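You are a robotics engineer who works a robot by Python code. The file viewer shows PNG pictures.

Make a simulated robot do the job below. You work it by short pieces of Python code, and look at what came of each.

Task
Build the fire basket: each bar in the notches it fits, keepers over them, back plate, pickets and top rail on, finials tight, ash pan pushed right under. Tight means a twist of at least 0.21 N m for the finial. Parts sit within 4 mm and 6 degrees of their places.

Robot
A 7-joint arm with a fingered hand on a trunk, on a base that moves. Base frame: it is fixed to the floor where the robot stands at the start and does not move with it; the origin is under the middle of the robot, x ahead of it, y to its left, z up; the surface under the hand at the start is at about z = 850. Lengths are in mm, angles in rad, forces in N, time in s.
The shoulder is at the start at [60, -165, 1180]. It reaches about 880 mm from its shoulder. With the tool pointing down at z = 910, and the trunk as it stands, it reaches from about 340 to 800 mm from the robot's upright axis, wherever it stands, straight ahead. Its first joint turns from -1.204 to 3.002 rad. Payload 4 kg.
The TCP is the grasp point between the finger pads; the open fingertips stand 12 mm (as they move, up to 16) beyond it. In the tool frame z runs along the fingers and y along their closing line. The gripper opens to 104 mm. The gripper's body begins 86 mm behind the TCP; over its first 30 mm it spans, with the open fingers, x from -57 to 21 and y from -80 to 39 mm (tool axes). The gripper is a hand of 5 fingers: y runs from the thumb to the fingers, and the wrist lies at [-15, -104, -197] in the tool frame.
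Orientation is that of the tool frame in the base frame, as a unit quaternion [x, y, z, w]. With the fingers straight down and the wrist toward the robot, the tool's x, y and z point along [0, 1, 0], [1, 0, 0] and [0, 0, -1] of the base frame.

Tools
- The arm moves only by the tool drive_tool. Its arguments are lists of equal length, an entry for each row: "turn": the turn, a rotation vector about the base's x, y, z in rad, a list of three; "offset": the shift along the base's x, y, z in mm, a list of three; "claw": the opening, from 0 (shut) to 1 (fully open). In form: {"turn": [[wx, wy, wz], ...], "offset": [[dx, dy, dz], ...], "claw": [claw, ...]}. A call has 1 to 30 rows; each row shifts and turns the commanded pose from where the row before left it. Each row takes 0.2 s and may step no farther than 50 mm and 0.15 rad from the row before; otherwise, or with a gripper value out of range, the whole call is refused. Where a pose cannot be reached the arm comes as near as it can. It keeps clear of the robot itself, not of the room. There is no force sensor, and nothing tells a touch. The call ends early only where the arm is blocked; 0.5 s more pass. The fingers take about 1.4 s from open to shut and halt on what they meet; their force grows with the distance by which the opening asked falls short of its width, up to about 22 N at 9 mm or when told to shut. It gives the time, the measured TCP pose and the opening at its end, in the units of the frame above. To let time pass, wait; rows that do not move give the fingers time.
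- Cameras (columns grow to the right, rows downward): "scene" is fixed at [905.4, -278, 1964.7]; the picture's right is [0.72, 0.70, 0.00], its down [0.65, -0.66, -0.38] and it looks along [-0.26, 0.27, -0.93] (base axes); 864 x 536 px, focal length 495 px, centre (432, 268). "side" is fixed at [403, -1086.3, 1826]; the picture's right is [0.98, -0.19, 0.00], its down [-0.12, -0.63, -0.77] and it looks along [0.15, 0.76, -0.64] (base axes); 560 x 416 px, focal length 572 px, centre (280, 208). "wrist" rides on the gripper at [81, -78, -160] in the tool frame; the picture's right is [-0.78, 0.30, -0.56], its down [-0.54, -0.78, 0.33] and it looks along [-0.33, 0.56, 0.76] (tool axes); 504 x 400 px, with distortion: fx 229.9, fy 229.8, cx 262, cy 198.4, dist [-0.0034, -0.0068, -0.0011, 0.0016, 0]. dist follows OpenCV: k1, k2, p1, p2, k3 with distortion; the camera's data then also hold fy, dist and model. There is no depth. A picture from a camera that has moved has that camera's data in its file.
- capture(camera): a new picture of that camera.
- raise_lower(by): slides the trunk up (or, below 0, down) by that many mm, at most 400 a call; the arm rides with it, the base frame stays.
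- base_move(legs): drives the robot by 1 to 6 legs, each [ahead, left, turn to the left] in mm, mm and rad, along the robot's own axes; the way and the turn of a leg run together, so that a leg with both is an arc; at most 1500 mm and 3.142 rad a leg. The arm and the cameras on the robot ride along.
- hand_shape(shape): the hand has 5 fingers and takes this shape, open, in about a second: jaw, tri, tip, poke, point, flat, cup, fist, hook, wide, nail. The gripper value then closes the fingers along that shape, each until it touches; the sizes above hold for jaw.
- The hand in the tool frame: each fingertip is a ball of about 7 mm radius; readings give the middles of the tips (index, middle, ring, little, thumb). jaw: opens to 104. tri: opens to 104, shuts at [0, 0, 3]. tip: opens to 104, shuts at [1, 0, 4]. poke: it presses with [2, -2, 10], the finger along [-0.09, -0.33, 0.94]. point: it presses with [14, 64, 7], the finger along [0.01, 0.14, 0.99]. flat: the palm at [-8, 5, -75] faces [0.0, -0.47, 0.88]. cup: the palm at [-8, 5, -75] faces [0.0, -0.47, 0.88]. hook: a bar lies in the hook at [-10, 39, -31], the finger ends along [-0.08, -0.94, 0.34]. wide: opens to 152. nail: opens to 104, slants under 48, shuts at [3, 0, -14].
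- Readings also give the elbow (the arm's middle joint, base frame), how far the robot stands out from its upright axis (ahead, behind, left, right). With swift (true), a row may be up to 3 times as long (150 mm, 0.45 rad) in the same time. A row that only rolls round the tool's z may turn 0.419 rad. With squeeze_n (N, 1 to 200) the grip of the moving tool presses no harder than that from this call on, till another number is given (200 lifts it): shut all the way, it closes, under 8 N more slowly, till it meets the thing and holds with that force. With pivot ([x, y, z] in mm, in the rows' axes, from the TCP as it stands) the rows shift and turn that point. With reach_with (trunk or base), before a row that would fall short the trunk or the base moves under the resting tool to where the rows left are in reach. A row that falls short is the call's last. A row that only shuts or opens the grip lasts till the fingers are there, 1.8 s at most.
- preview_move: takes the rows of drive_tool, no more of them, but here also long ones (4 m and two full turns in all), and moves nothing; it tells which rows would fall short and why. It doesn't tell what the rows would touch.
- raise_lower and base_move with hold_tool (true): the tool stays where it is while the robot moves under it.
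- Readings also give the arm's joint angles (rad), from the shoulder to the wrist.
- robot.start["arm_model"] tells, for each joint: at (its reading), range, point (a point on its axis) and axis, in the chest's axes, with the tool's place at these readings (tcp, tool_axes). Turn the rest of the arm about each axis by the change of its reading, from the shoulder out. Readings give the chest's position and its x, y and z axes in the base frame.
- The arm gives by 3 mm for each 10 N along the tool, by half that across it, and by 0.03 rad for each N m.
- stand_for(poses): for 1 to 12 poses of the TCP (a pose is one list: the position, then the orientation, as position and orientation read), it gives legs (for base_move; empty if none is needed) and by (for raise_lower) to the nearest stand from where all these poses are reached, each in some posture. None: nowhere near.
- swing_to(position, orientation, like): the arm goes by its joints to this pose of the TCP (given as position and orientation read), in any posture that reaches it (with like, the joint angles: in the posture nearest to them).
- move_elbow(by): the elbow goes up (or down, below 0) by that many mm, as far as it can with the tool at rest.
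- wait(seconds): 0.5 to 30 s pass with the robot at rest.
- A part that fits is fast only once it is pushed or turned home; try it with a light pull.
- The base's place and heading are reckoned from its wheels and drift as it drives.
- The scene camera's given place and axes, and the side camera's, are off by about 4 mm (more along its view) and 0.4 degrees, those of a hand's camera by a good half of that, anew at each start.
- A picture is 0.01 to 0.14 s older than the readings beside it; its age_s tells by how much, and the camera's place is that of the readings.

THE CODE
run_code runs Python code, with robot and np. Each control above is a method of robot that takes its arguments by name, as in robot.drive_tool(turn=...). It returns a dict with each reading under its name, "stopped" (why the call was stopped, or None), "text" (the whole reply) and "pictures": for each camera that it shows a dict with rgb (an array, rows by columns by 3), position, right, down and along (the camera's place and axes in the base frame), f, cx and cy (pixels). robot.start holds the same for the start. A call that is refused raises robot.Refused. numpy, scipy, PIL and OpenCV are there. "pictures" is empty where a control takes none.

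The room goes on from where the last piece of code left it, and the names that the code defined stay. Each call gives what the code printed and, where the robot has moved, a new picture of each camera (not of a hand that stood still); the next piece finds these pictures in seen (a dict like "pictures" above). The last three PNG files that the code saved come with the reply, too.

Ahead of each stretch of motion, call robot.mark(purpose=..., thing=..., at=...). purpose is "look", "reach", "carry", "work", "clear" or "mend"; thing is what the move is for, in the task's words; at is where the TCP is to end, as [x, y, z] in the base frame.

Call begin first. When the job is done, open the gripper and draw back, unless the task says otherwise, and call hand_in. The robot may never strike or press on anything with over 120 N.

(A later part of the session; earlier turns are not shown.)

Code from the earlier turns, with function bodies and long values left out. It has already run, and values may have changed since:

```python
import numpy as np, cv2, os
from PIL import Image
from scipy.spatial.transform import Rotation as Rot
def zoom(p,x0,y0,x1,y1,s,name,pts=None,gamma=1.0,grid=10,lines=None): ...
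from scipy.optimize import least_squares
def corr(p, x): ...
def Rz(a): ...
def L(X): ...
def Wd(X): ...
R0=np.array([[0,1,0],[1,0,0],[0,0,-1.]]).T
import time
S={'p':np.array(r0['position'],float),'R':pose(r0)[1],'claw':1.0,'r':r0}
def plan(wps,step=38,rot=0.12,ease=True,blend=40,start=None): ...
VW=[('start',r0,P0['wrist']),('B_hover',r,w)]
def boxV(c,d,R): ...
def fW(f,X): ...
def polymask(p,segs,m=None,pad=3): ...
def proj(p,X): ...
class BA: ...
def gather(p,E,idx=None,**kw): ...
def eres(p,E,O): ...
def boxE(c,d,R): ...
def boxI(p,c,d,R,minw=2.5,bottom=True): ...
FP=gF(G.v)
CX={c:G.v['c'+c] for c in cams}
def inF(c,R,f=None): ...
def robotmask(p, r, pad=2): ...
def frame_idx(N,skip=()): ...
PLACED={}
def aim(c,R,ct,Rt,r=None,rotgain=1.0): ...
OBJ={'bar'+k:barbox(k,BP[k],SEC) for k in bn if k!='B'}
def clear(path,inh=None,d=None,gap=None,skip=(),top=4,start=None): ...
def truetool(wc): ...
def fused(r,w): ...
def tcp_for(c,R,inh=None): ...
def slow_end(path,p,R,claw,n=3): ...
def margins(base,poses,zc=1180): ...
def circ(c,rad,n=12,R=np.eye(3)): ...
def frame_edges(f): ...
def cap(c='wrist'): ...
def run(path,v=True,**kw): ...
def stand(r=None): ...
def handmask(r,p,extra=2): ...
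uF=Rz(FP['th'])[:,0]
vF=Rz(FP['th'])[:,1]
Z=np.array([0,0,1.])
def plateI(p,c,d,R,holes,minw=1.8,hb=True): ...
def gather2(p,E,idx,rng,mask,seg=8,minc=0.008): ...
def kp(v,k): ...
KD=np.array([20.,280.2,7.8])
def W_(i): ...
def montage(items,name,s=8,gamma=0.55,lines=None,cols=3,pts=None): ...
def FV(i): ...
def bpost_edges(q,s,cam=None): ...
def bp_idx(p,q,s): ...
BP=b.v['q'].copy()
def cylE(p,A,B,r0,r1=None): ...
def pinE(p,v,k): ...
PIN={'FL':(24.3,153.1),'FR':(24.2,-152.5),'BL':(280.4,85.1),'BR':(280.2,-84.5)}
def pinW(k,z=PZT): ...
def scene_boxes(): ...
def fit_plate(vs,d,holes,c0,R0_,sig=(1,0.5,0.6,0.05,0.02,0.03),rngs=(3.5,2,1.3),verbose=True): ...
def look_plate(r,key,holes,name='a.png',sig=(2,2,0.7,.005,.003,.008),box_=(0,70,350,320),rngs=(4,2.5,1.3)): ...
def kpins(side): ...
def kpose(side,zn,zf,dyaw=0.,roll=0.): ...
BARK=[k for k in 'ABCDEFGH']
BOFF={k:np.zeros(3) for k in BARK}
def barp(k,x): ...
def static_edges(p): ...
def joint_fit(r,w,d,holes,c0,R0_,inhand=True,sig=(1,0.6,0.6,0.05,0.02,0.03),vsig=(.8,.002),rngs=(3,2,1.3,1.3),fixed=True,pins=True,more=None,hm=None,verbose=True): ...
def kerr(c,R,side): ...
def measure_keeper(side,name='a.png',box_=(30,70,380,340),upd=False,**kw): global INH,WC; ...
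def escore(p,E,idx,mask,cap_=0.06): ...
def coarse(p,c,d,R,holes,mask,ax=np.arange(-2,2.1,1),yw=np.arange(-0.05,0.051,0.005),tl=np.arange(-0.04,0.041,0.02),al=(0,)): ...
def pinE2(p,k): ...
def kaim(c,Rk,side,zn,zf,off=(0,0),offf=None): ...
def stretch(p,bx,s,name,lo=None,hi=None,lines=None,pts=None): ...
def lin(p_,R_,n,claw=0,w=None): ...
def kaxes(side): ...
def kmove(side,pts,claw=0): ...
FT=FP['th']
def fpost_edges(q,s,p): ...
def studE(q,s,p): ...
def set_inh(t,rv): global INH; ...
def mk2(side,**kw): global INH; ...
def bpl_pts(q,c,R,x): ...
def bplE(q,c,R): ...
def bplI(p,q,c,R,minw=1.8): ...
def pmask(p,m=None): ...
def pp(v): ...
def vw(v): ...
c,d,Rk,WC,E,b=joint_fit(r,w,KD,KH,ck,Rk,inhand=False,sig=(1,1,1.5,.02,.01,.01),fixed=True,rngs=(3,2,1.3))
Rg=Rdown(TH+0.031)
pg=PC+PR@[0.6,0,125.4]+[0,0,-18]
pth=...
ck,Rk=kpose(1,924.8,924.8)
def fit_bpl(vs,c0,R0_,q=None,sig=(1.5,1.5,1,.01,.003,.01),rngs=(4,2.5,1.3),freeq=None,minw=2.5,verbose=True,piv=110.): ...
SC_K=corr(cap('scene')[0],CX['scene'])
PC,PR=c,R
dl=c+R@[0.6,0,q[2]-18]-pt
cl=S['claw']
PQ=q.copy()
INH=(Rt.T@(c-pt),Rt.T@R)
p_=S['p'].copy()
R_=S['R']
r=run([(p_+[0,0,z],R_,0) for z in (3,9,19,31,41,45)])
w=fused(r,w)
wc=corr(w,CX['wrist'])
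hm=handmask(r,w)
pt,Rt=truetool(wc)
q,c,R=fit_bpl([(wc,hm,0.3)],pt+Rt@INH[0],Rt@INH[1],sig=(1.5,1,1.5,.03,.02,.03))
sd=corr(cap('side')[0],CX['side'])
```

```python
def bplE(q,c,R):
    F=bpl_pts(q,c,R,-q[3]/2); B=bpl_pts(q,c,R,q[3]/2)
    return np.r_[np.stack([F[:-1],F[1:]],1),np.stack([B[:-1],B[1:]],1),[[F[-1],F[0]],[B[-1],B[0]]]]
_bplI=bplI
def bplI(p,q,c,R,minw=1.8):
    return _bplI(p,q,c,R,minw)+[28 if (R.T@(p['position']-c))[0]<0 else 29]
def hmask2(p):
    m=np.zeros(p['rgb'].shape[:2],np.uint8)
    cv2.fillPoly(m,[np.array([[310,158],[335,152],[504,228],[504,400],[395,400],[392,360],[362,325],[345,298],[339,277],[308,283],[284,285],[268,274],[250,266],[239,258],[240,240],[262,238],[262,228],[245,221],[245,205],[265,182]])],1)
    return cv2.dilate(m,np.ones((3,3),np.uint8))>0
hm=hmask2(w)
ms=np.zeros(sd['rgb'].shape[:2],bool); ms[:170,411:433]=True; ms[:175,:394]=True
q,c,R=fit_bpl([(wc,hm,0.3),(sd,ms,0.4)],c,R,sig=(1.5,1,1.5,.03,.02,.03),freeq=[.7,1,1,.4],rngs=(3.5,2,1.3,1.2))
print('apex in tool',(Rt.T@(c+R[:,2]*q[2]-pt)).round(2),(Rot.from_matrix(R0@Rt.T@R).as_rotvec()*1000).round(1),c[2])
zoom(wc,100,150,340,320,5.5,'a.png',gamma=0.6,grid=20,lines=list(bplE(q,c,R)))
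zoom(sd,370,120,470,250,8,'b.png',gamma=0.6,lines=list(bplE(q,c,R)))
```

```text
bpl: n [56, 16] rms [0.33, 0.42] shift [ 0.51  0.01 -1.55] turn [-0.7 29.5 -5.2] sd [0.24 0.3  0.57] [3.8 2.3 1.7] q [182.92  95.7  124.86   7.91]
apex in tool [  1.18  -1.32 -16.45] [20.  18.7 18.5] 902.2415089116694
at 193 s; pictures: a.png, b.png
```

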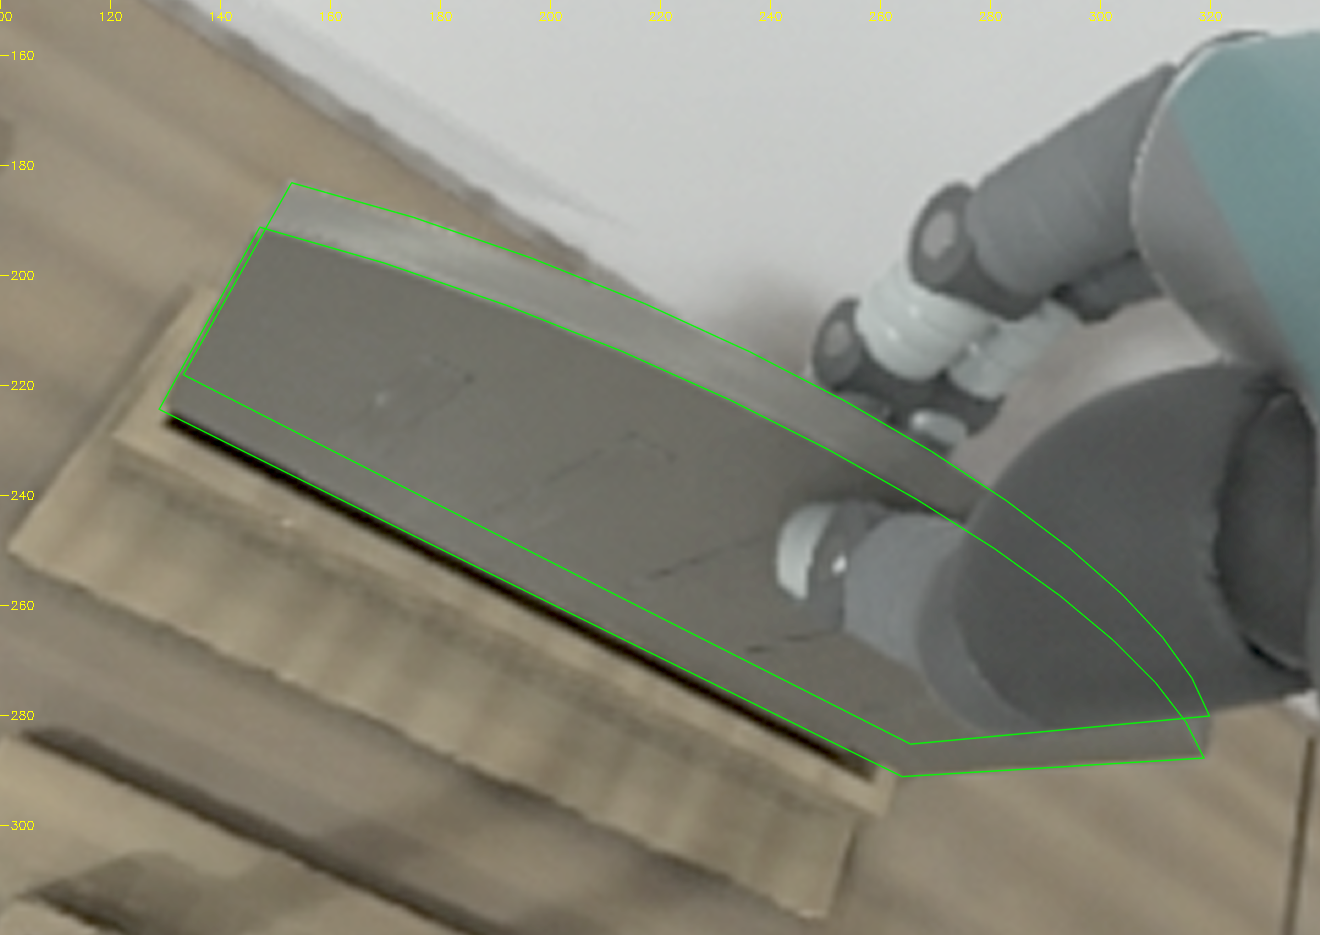

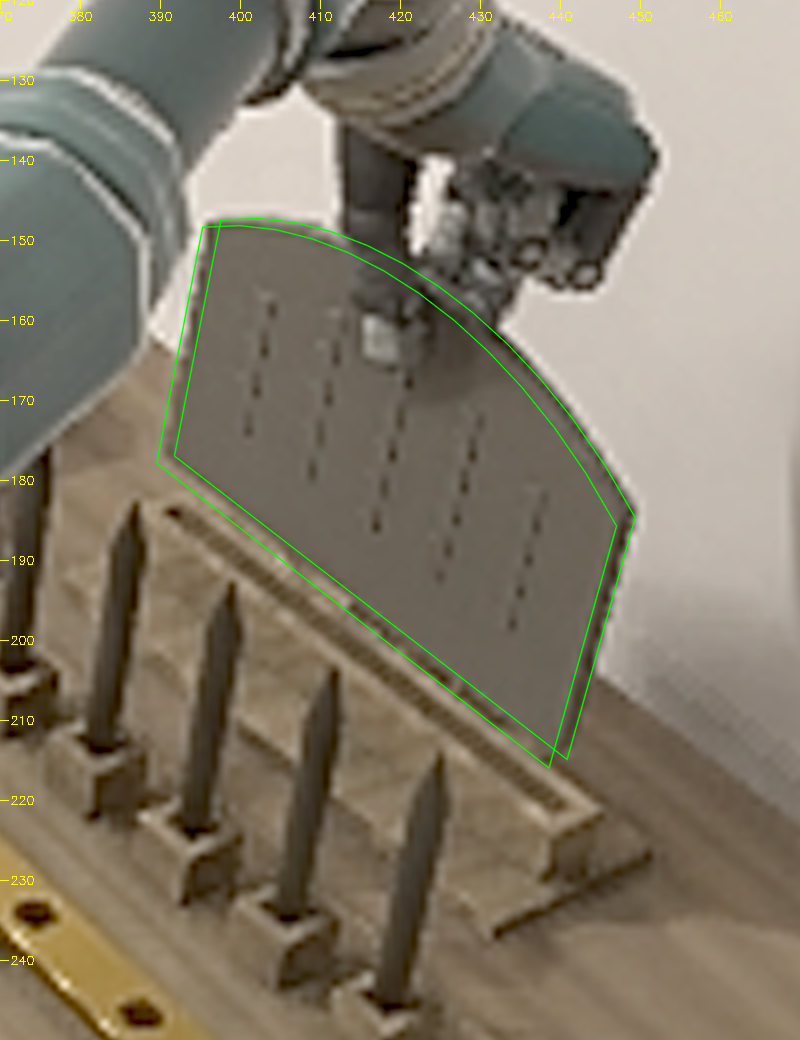

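```python
ms[200:,:]=ms[200:,:]; 
PQ=q.copy(); PQ[1]-=1.5; PQ[2]-=1.5; c=c+R[:,2]*1.5; INH=(Rt.T@(c-pt),Rt.T@R)
US=304.5; ZP=979.55
def ppose(zl,zr,du=0,dv=0):
    R=Rz(FT)@Rot.from_rotvec([np.arcsin((zl-zr)/PQ[0]),0,0]).as_matrix()
    return fW(FP,[US+du,dv,ZP+(zl+zr)/2]),R
def pbox(inh): return (inh[0]+inh[1][:,2]*PQ[1]/2,inh[1]),np.array([PQ[3],PQ[0],PQ[1]])
cp,Rp=ppose(5,9); pe,Re=tcp_for(cp,Rp); print(L(pe))
wps=[(S['p']+Wd([-8,25,45]),None,0),(Wd([830,-200,1122]),Re,0),(pe+Wd([25,-25,22]),Re,0),(pe+[0,0,6],Re,0)]
pth=slow_end(plan(wps,step=26,rot=0.1,blend=55),pe,Re,0,3)
clear(pth,*pbox(INH),gap=4,top=7); print(len(pth))
print(margins(stand(),[('',p,R_) for p,R_,_ in pth[::2]]+[('',pe,Re)],1180).round(2))
```

```text
[ 683.01379357  -52.87623104 1093.5209257 ]
clear: held-bpostL 4.9@20, held-bpostR 8.9@20, held-pstand 23.0@0, hand-wall 25.5@0, held-pkt1 32.0@8, held-pkt2 38.0@7, held-pinBL 45.0@20 of 21
21
[0.18 0.23 0.36 0.46 0.57 0.66 0.63 0.6  0.59 0.59 0.59 0.59]
at 193 s; pictures: none, as the robot has not moved
```

```python
def joint2(r,w,Ef,If,Vf,c0,R0_,inhand=True,tsig=(1,1,1),rsig=(.02,.02,.02),piv=np.zeros(3),vsig=(1.,.002),rngs=(3,2,1.3,1.2),fixed=(),more=None,hm=None,verbose=True,gf=None):
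    hm=handmask(r,w) if hm is None else hm; b=BA(); b.add('n',np.zeros(6),[vsig[0]]*3+[vsig[1]]*3)
    b.add('t',np.zeros(3),tsig); b.add('r',np.zeros(3),rsig)
    b.add('bars',np.concatenate([BOFF[k] for k in BARK]),[0.7,0.7,0.5]*8)
    view=lambda v:corr(w,CX['wrist']+v['n'])
    def pz(v):
        c,R=c0,R0_
        if inhand: pm,Rm=truetool(view(v)); c,R=pm+Rm@c0,Rm@R0_
        R1=R@Rot.from_rotvec(v['r']).as_matrix(); return c+R@(v['t']+piv)-R1@piv,R1
    def barsE(v): return np.concatenate([boxE(*barp(k,v['bars'][3*i:3*i+3])) for i,k in enumerate(BARK)])
    for it,rng in enumerate(rngs):
        p=view(b.v); mk=polymask(p,Vf(*pz(b.v)),hm,2); m0=mk
        for k,b_ in PLACED.items():
            if k not in BARK and k not in('KL','KR'): m0=polymask(p,boxV(*b_),m0,2)
        mk=m0
        for k in ('KL','KR'): mk=polymask(p,boxV(*PLACED[k]),mk,2)
        mb=mk
        for k in BARK: mb=polymask(p,boxV(*PLACED[k]),mb,2)
        E,N=frame_edges(FP); E1=E[frame_idx(N,())]; O1=gather(p,E1,rng=rng,seg=9,mask=mb,trim=0.6)
        E2=np.concatenate([bpost_edges(BP,s)[bp_idx(p,BP,s)] for s in(1,-1)]+[circ(pinW(k),3.15,6) for k in PIN]+([more(p)] if more else []))
        O2=gather(p,E2,rng=min(rng,2.2),seg=6,mask=m0,trim=0.3,minc=0.008)
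        idx=[12*i+j for i,k in enumerate(BARK) for j in boxI(p,*PLACED[k],bottom=False)]
        O3=gather(p,barsE(b.v),idx,rng=rng,seg=25,mask=mk)
        O4=(gf or gather)(p,Ef(p,*pz(b.v)),If(p,*pz(b.v)),rng=rng+0.5*(it==0),mask=hm,**({} if gf else dict(seg=8,trim=0.6,minc=0.008)))
        Of=[gather(q,Ef(q,*pz(b.v)),If(q,*pz(b.v)),rng=1.2,seg=8,mask=m,trim=0.6,minc=0.02) if it else np.zeros((0,7)) for q,m in fixed]
        def fun(v):
            p=view(v); z=pz(v)
            return [eres(p,E1,O1)/0.4,eres(p,E2,O2)/0.3,eres(p,barsE(v),O3)/0.4,eres(p,Ef(p,*z),O4)/0.3]+[eres(q,Ef(q,*z),O)/0.45 for (q,m),O in zip(fixed,Of)]
        b.solve(fun,nfev=6)
    rs=fun(b.v)
    if verbose: print('n',[len(x) for x in rs],'rms',[round(float(np.sqrt(np.mean(x**2))),1) for x in rs if len(x)],'view',np.round(b.v['n'][:3],2),np.round(b.v['n'][3:]*1000,1),'\n shift',np.round(b.v['t'],2),'turn',np.round(b.v['r']*1000,1),'sd',np.round(b.sd['t'],2),np.round(b.sd['r']*1000,1),np.round(b.sd['n'][:3],2))
    return (*pz(b.v),view(b.v),np.r_[E1,E2],b)
def perr(c,R): return np.array([inF(c+R@[0,s*PQ[0]/2,0],np.eye(3))[0]-[US,s*PQ[0]/2,ZP] for s in (1,-1)])
def measure_plate(upd=True,fixed=False,tsig=(.6,.6,.6),rsig=(.01,.02,.03),rngs=(3,2,1.3,1.2)):
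    global WC,INH
    time.sleep(0.7); r=S['r']; w,_=cap(); w=fused(r,w); VW.append(('pl',r,w))
    fx=[]
    if fixed:
        for cn in ('scene','side'): q=corr(cap(cn)[0],CX[cn]); fx.append((q,robotmask(q,r)))
    c,R,WC,E,b=joint2(r,w,lambda p,c,R:bplE(PQ,c,R),lambda p,c,R:bplI(p,PQ,c,R,2.5 if 'dist' in p else 9),lambda c,R:bplE(PQ,c,R)[:,0],*INH,piv=np.array([0,0,104.]),hm=hmask2(w),fixed=fx,tsig=tsig,rsig=rsig,rngs=rngs)
    e=perr(c,R); pm,Rm=truetool(WC)
    if upd: INH=(Rm.T@(c-pm),Rm.T@R)
    print('corner-slot (u,v,z): left',e[0].round(2),'right',e[1].round(2),'rot',(inF(c,R)[1]*1000).round(1),'inh',(Rm.T@(c-pm)).round(2),(Rot.from_matrix(R0@Rm.T@R).as_rotvec()*1000).round(1),r['chest position'])
    LN=[x for x in E if (x[0]-WC['position'])@WC['along']>30]+list(bplE(PQ,c,R))
    zoom(WC,60,150,340,380,4.6,'a.png',gamma=0.6,grid=20,lines=LN)
    ims=[]
    for s in (1,-1):
        u,v=proj(WC,fW(FP,[US,s*91,ZP]))[0]; row=[]
        for ln in (LN,None): stretch(WC,(u-22,v-22,u+22,v+22),13,'b.png',lines=ln); row.append(np.array(Image.open('b.png'))[:570,:570])
        ims.append(np.hstack(row))
    Image.fromarray(np.vstack(ims)).save('b.png')
    return c,R,e
r=run(pth)
c,R,e=measure_plate(rngs=(4,2.5,1.5,1.2))
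```

```text
t=198.8 pos [ 661.1  181.  1096. ] err [ 0.5 -0.6  2.5] rot err [6.  4.6 0.9] gap 0.0 q [ 1.94  0.52 -1.81  1.38 -1.92  1.53 -1.69] 
n [21, 26, 28, 20] rms [1.1, 1.8, 0.4, 1.5] view [0.11 0.16 0.37] [-1.5 -0.   0.1] 
 shift [0.5  0.58 0.32] turn [ 7.6 30.1 23.8] sd [0.3  0.24 0.55] [4.6 2.  3.7] [0.55 0.48 0.48]
corner-slot (u,v,z): left [-4.8   0.97  8.26] right [-0.62  1.03  9.88] rot [-9.2 33.4 22.7] inh [  4.9   -6.3  106.42] [27.6 48.5 42.5] [156.3, -281.4, 1181.8]
at 199 s; pictures: scene, wrist, side, a.png, b.png
```

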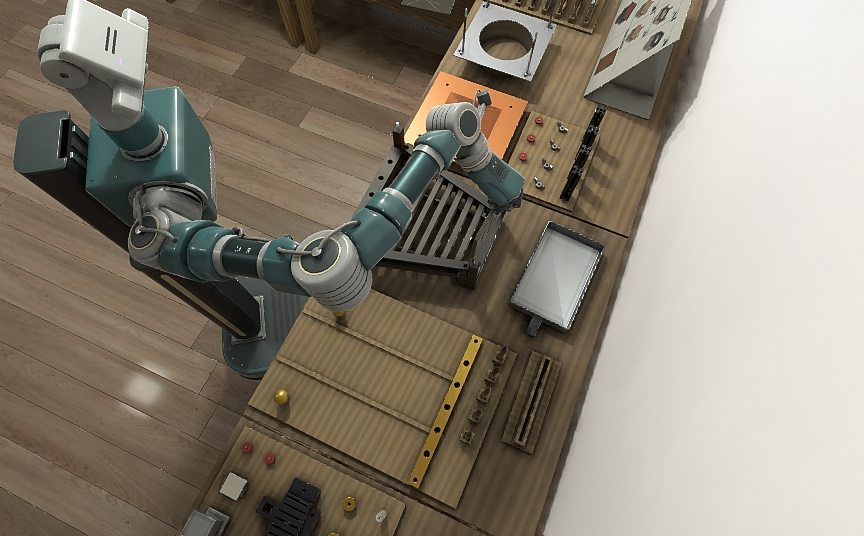

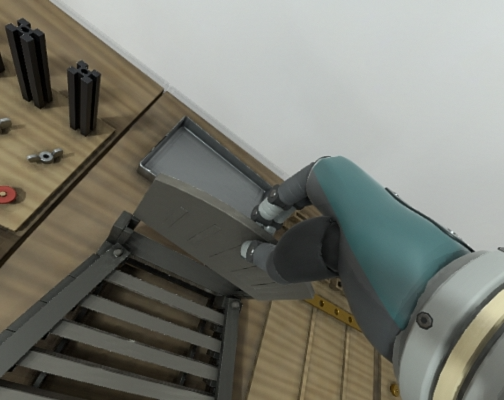

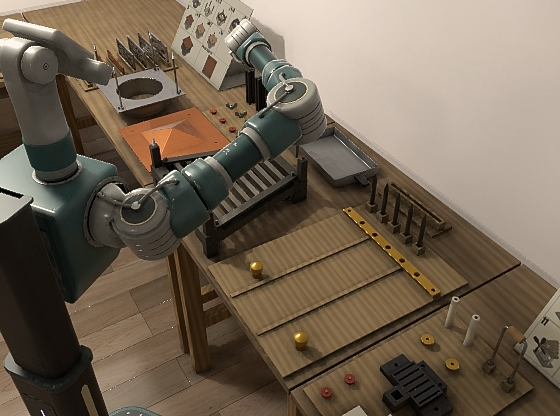

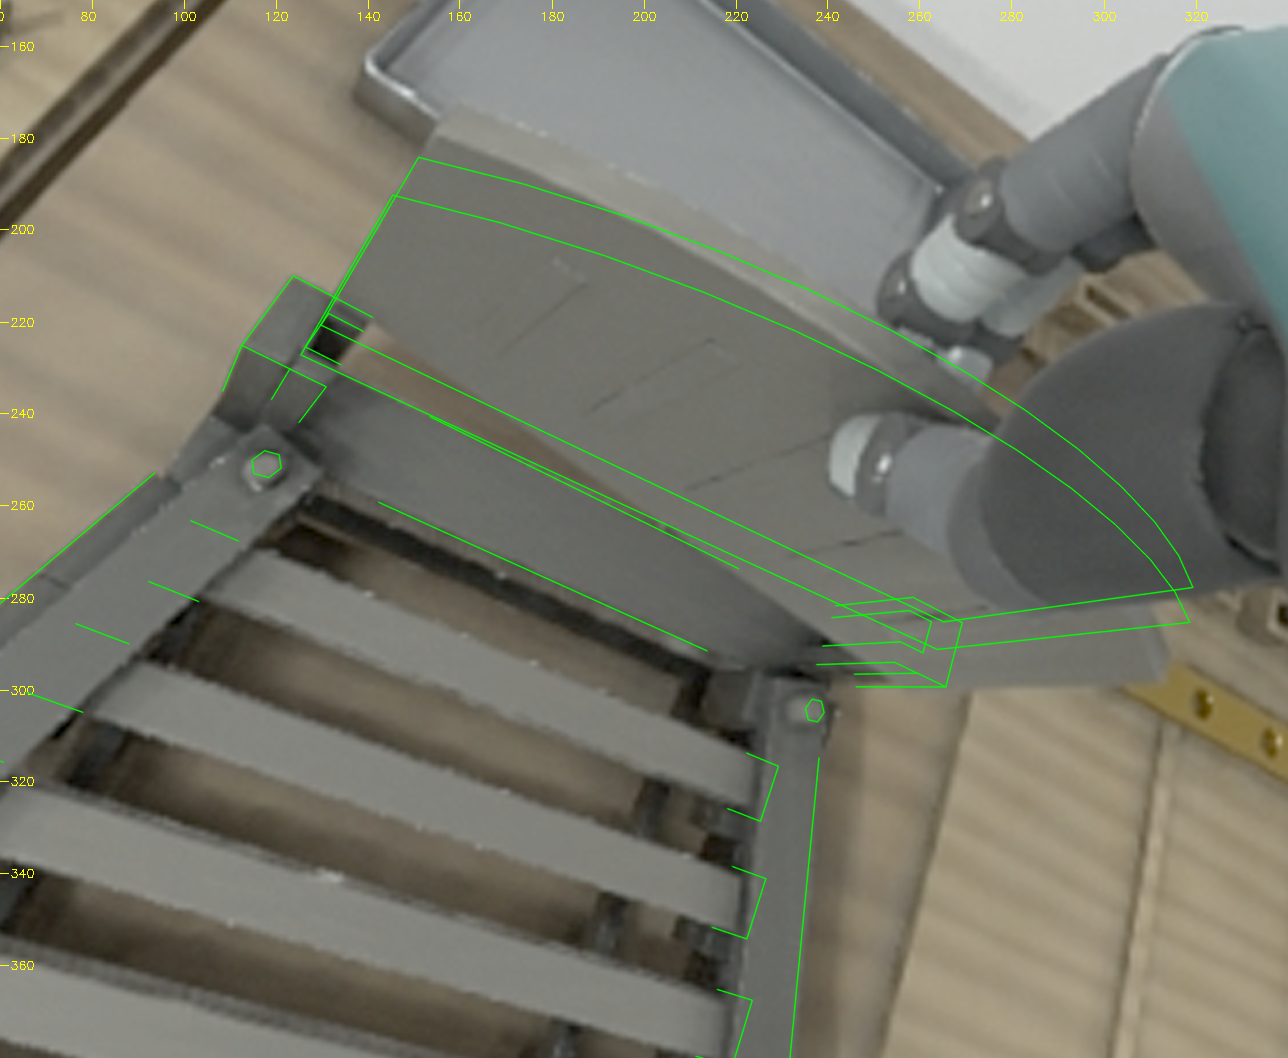

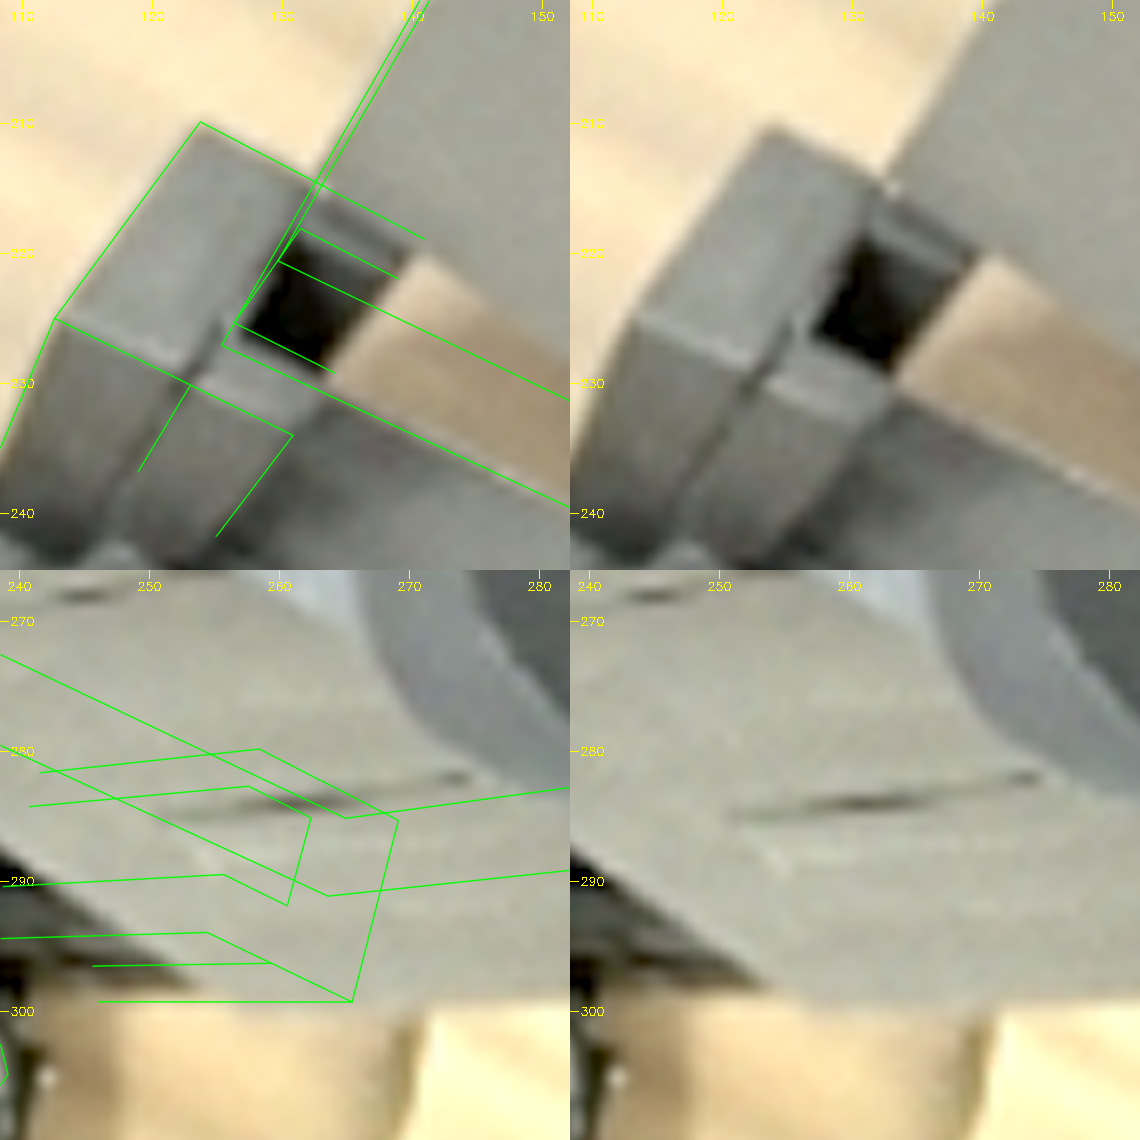

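```python
print(S['r']['fingertips'],S['r']['finger_gap'])
def from_corners(p,obs,c,R):
    def f(x):
        R1=R@Rot.from_rotvec(x[3:]).as_matrix(); c1=c+R@(x[:3]+[0,0,104])-R1[:,2]*104; F=bpl_pts(PQ,c1,R1,-PQ[3]/2); B=bpl_pts(PQ,c1,R1,PQ[3]/2)
        return np.r_[np.concatenate([proj(p,(F if fb=='F' else B)[i])[0]-uv for fb,i,uv in obs])/0.6,x[:3]/1.5]
    x=least_squares(f,np.zeros(6)).x; R1=R@Rot.from_rotvec(x[3:]).as_matrix(); print(x.round(3),f(x).round(1))
    return c+R@(x[:3]+[0,0,104])-R1[:,2]*104,R1
c,R=from_corners(WC,[('F',0,(132,215.5)),('F',1,(155,181)),('B',1,(159.5,174)),('F',14,(257,300.5)),('F',13,(313,298))],c,R)
pm,Rm=truetool(WC); INH=(Rm.T@(c-pm),Rm.T@R)
c,R,e=measure_plate(rngs=(2.5,1.5,1.2),tsig=(1,1,1),fixed=True)
```

```text
[[7.6, 9.3, 4.0], [-5.3, 6.5, 3.8], [-25.0, -4.6, -65.1], [-37.2, -5.9, -70.8], [3.1, -9.1, 3.6]] 0.0
[-0.685 -0.282 -2.742  0.018 -0.012 -0.141] [-0.9  0.6 -1.4 -0.7  1.8 -0.2  1.2 -0.8 -0.2  0.8 -0.5 -0.2 -1.8]
n [25, 21, 28, 56, 5, 0] rms [1.0, 1.3, 0.4, 1.0, 0.6] view [-0.05  0.29  0.61] [-2.6  0.1  1.5] 
 shift [ 0.61  1.02 -0.75] turn [ -5.2  -1.4 -12.4] sd [0.19 0.26 0.37] [3.8 1.3 1.6] [0.55 0.46 0.46]
corner-slot (u,v,z): left [10.54  1.98  5.17] right [-13.71   3.6    5.19] rot [   1.2   20.4 -133. ] inh [  6.9   -5.07 109.88] [  36.5   38.2 -111.8] [156.3, -281.4, 1181.8]
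at 199 s; pictures: a.png, b.png
```

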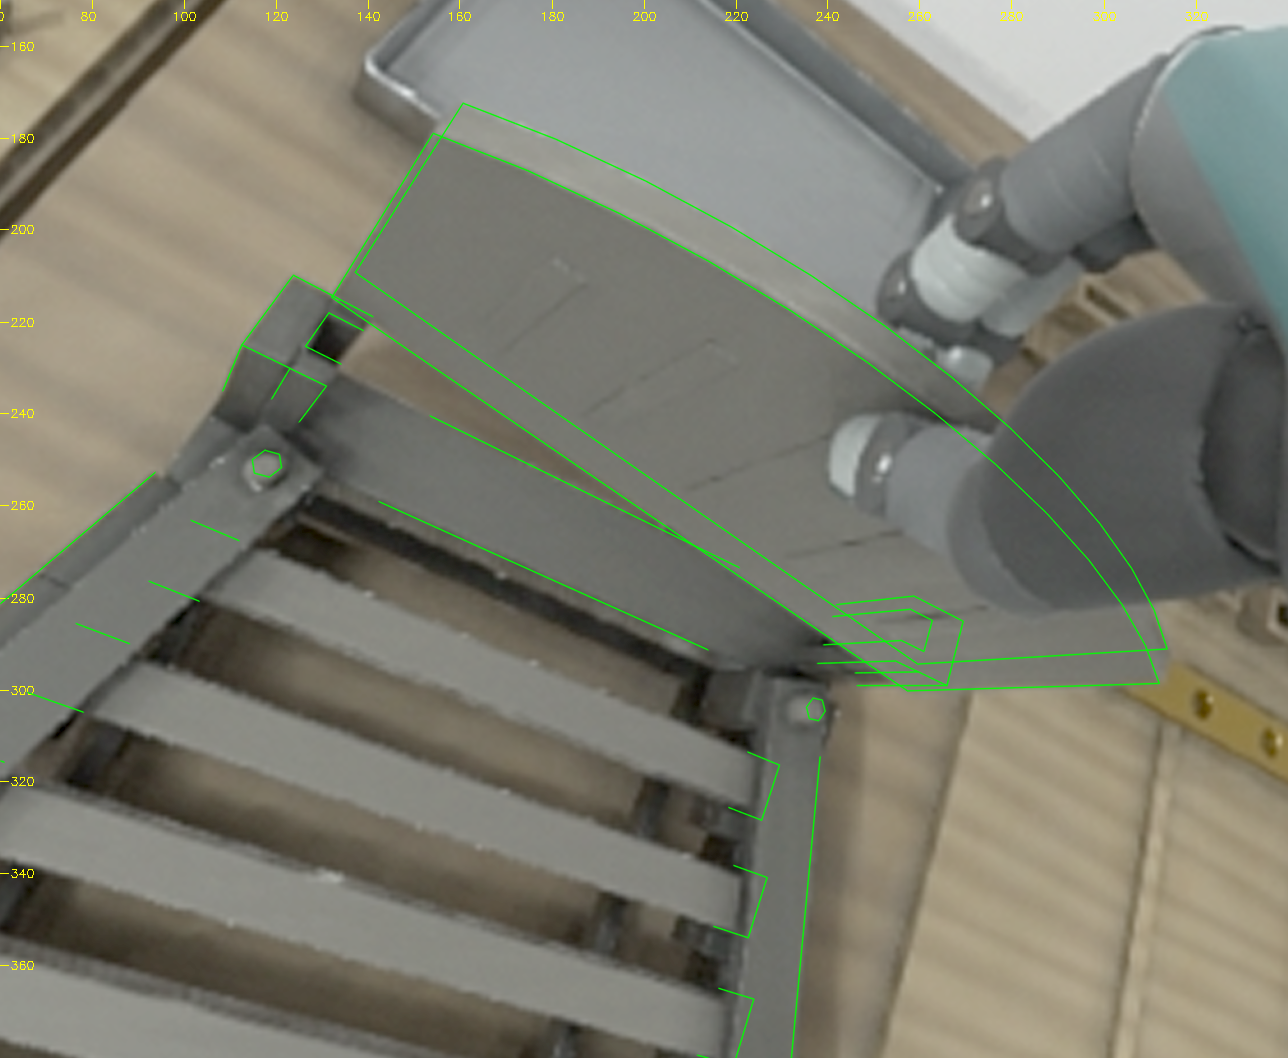

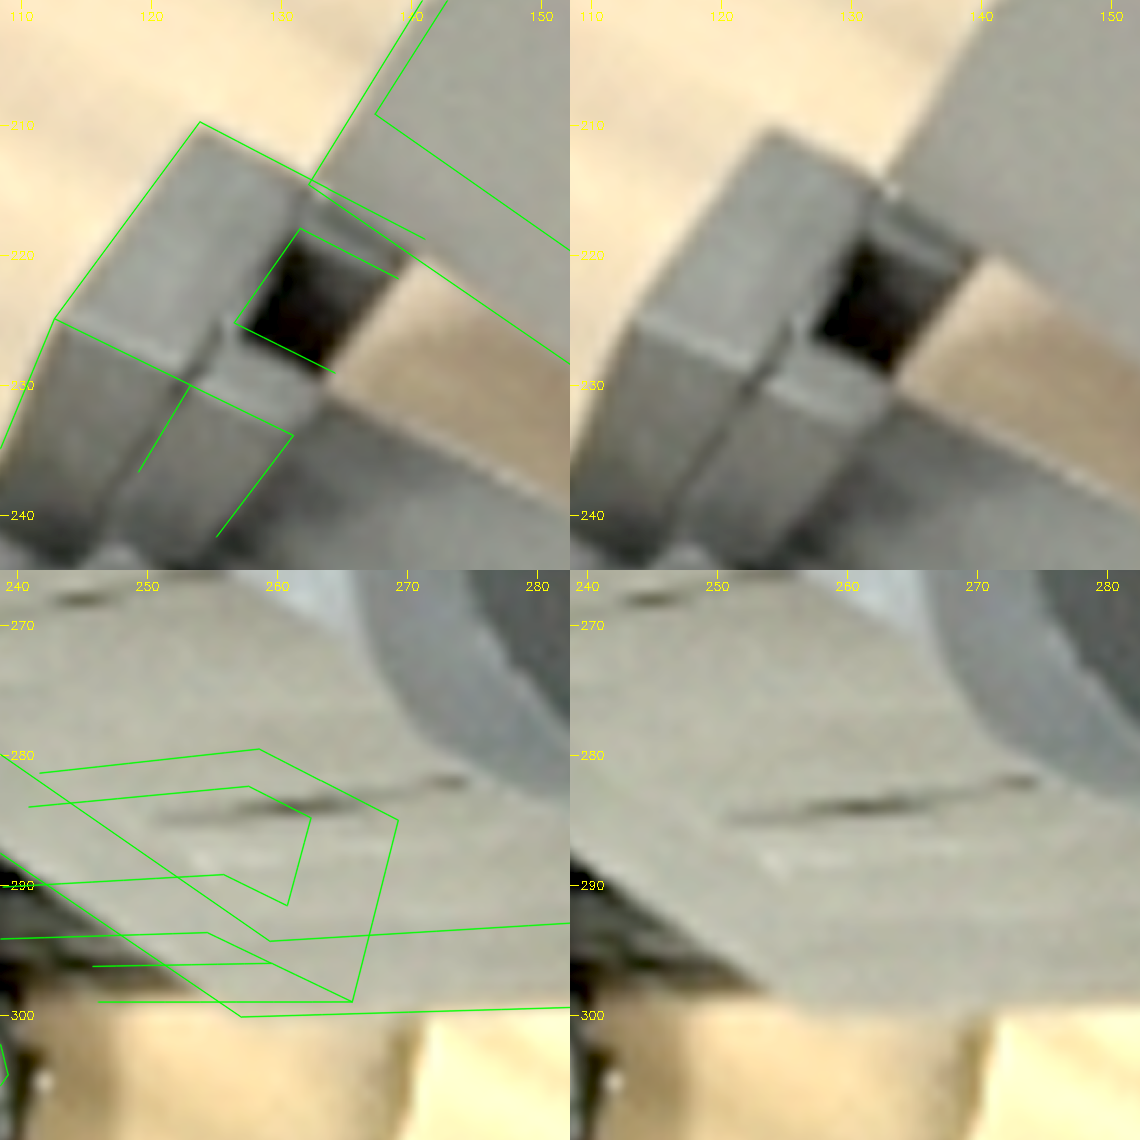

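```python
cp,Rp=ppose(3.0,7.0); Rp=Rp@Rot.from_rotvec([0,0.012,0]).as_matrix()
p_,R_=aim(c,R,cp,Rp); print(np.round(L(p_-S['p']),1),Rot.from_matrix(R_@S['R'].T).as_rotvec().round(3))
r=run(lin(p_,R_,7))
def coarse_plate(yw=np.arange(-0.16,0.161,0.012),rl=np.arange(-0.04,0.041,0.01),zs=(0,-2.5)):
    global INH
    time.sleep(0.5); r=S['r']; w,_=cap(); w=fused(r,w); wc=corr(w,CX['wrist']); pm,Rm=truetool(wc); c,R=pm+Rm@INH[0],Rm@INH[1]; hm=hmask2(w); best=[]
    idx=bplI(wc,PQ,c,R,2.5)
    for y in yw:
        for t in rl:
            for z in zs:
                R1=R@Rot.from_rotvec([0,t,y]).as_matrix(); c1=c+R[:,2]*(108+z)-R1[:,2]*108; E=bplE(PQ,c1,R1)
                best.append((escore(wc,E[idx],range(min(12,len(idx))),hm)+escore(wc,E[idx][12:24],range(len(idx[12:24])),hm)+escore(wc,E[idx][24:],range(len(idx[24:])),hm),y,t,z,c1,R1))
    best.sort(key=lambda x:-x[0]); print([np.round(x[:4],3).tolist() for x in best[:3]]); c,R=best[0][4:]
    INH=(Rm.T@(c-pm),Rm.T@R)
coarse_plate()
c,R,e=measure_plate(rngs=(2.5,1.5,1.2),tsig=(.8,.8,.8),fixed=True); print(r['fingertips'])
```

```text
[ 1.   0.1 -0.1] [-0.018 -0.014  0.133]
t=200.3 pos [ 661.   181.6 1094.9] err [-0.4 -0.4  1.5] rot err [2.  3.4 0.9] gap 0.0 q [ 1.93  0.55 -1.81  1.41 -1.93  1.47 -1.81] 
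[[5.898, 0.008, 0.01, 0.0], [5.483, 0.02, 0.01, 0.0], [5.35, -0.004, 0.01, 0.0]]
n [27, 30, 23, 56, 7, 0] rms [0.8, 1.8, 0.6, 1.0, 0.9] view [-0.12 -1.06  1.28] [-2.5 -1.2  0.4] 
 shift [ 0.37 -2.59  0.03] turn [-15.3   2.6  -5. ] sd [0.17 0.31 0.31] [4.1 1.2 1.6] [0.54 0.47 0.44]
corner-slot (u,v,z): left [-1.42 -3.73  0.93] right [-0.71 -3.59  8.06] rot [-39.1  25.9   3.4] inh [  2.86  -6.47 109.94] [  22.    51.5 -108.1] [156.4, -281.6, 1181.8]
[[7.6, 9.3, 4.0], [-10.6, 7.5, 4.7], [-25.0, -4.6, -65.1], [-37.2, -5.9, -70.8], [0.0, -8.6, 3.0]]
at 200 s; pictures: scene, wrist, side, a.png, b.png
```

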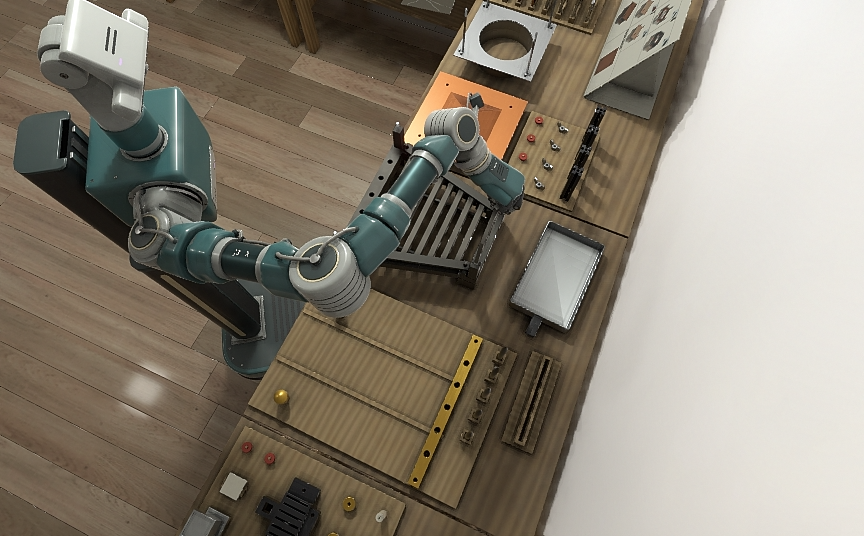

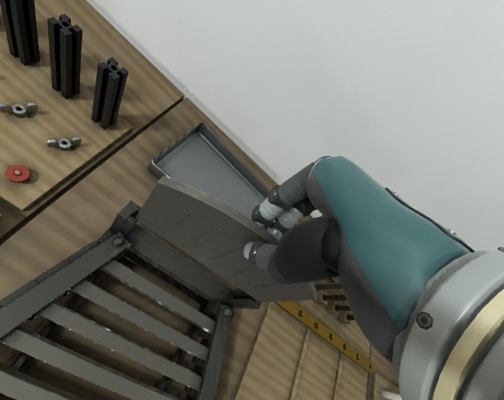

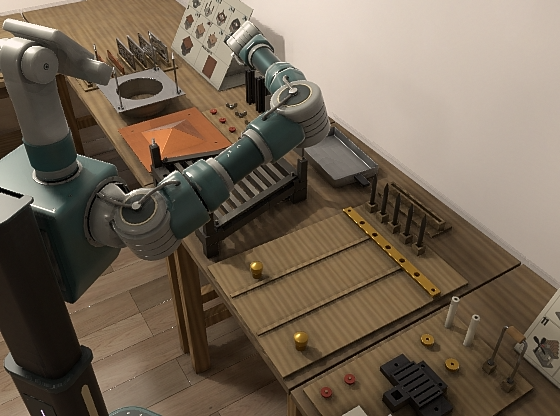

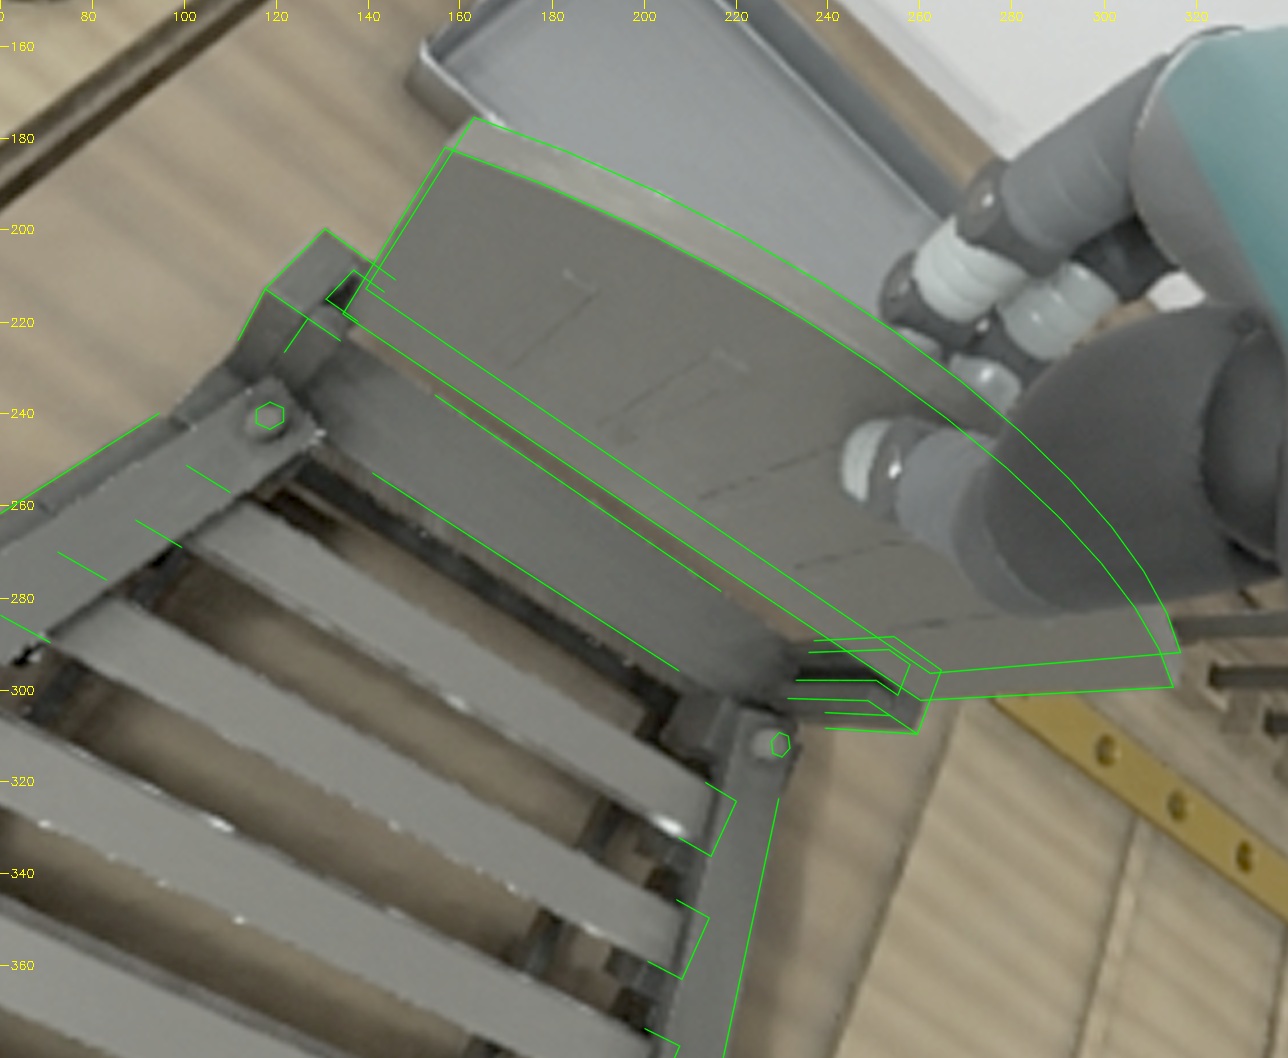

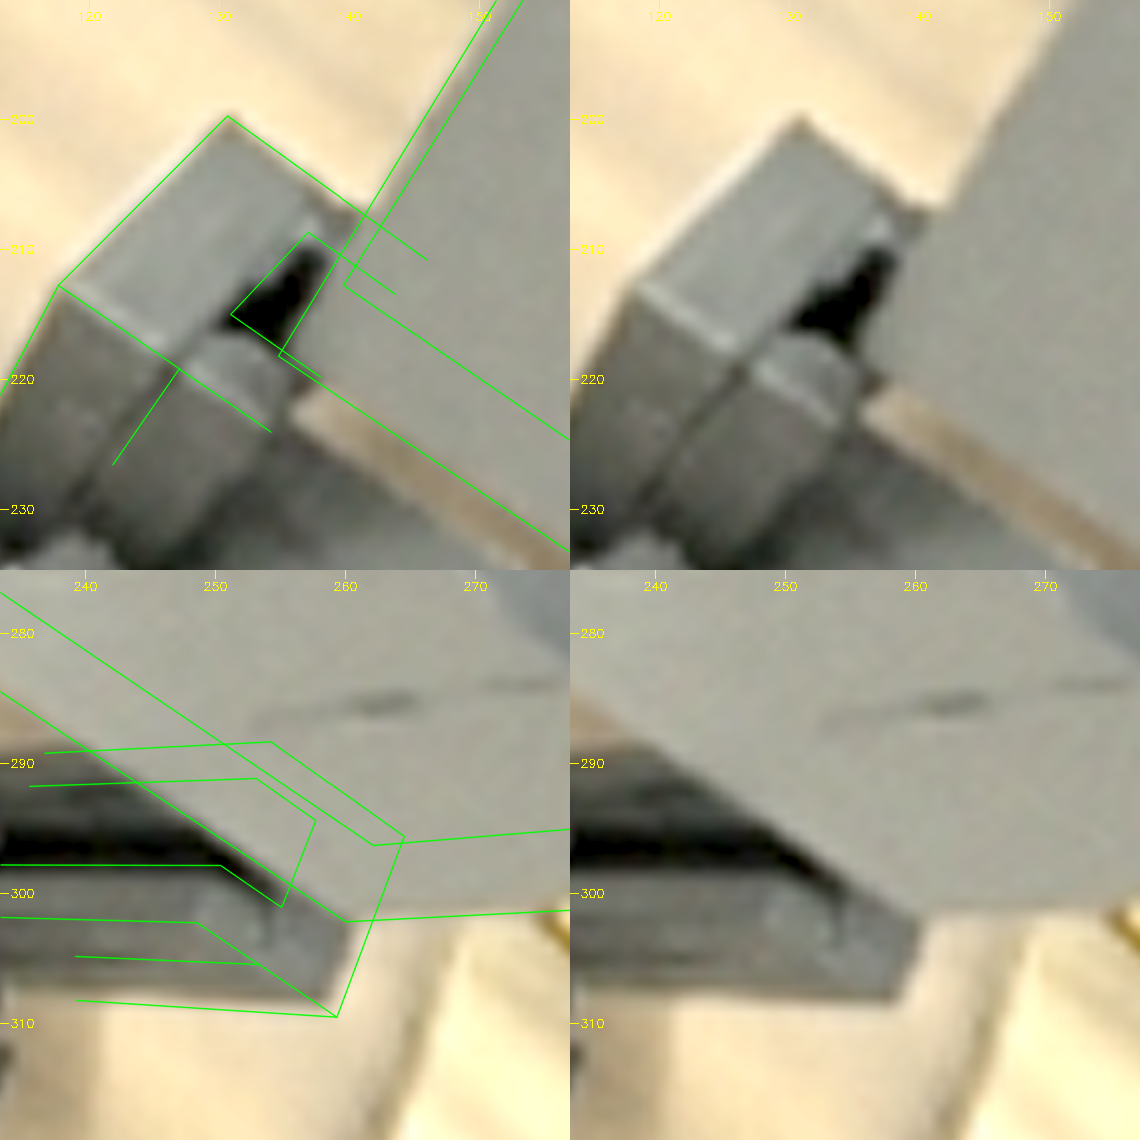

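```python
def fmove(pts,claw=0):
    p_=S['p'].copy(); R_=S['R']
    return run([(p_+uF*q[0]+vF*q[1]+Z*q[2],(Rz(q[3])@R_ if len(q)>3 else R_),claw) for q in pts])
r=fmove([(0.5,0.8,0.2),(1.0,2.0,0.2),(1.3,3.0,-0.3),(1.3,3.3,-1.6),(1.3,3.3,-3.2)])
coarse_plate(yw=np.arange(-0.06,0.061,0.01),rl=np.arange(-0.03,0.031,0.01),zs=(0,))
c,R,e=measure_plate(rngs=(2.5,1.5,1.2),tsig=(.8,1.2,.6),fixed=True); print(r['fingertips'])
```

```text
t=201.6 pos [ 660.8  185.6 1091.7] err [-0.7  0.   1.5] rot err [ 0.4  4.5 -0.8] gap 0.0 q [ 1.93  0.54 -1.81  1.4  -1.93  1.46 -1.81] 
[[2.219, 0.04, 0.03, 0.0], [2.192, 0.05, 0.03, 0.0], [2.109, 0.04, 0.02, 0.0]]
n [21, 27, 23, 32, 4, 0] rms [1.1, 1.4, 0.6, 1.8, 1.8] view [ 0.49 -0.22  0.04] [-1.   0.5 -0.1] 
 shift [-0.66  2.05  0.11] turn [-3.8 11.4  8.3] sd [0.24 0.26 0.43] [5.  2.1 2.4] [0.53 0.48 0.4 ]
corner-slot (u,v,z): left [-9.65  1.18 -1.26] right [-0.18  1.59  6.56] rot [-44.5  65.8  50.4] inh [  4.9  -11.4  109.42] [ 21.6  92.4 -59.3] [156.4, -281.4, 1181.8]
[[8.6, 7.7, 4.3], [-7.3, 8.8, 4.6], [-25.0, -4.6, -65.1], [-37.2, -5.9, -70.8], [-0.2, -8.8, 3.1]]
at 202 s; pictures: scene, wrist, side, a.png, b.png
```

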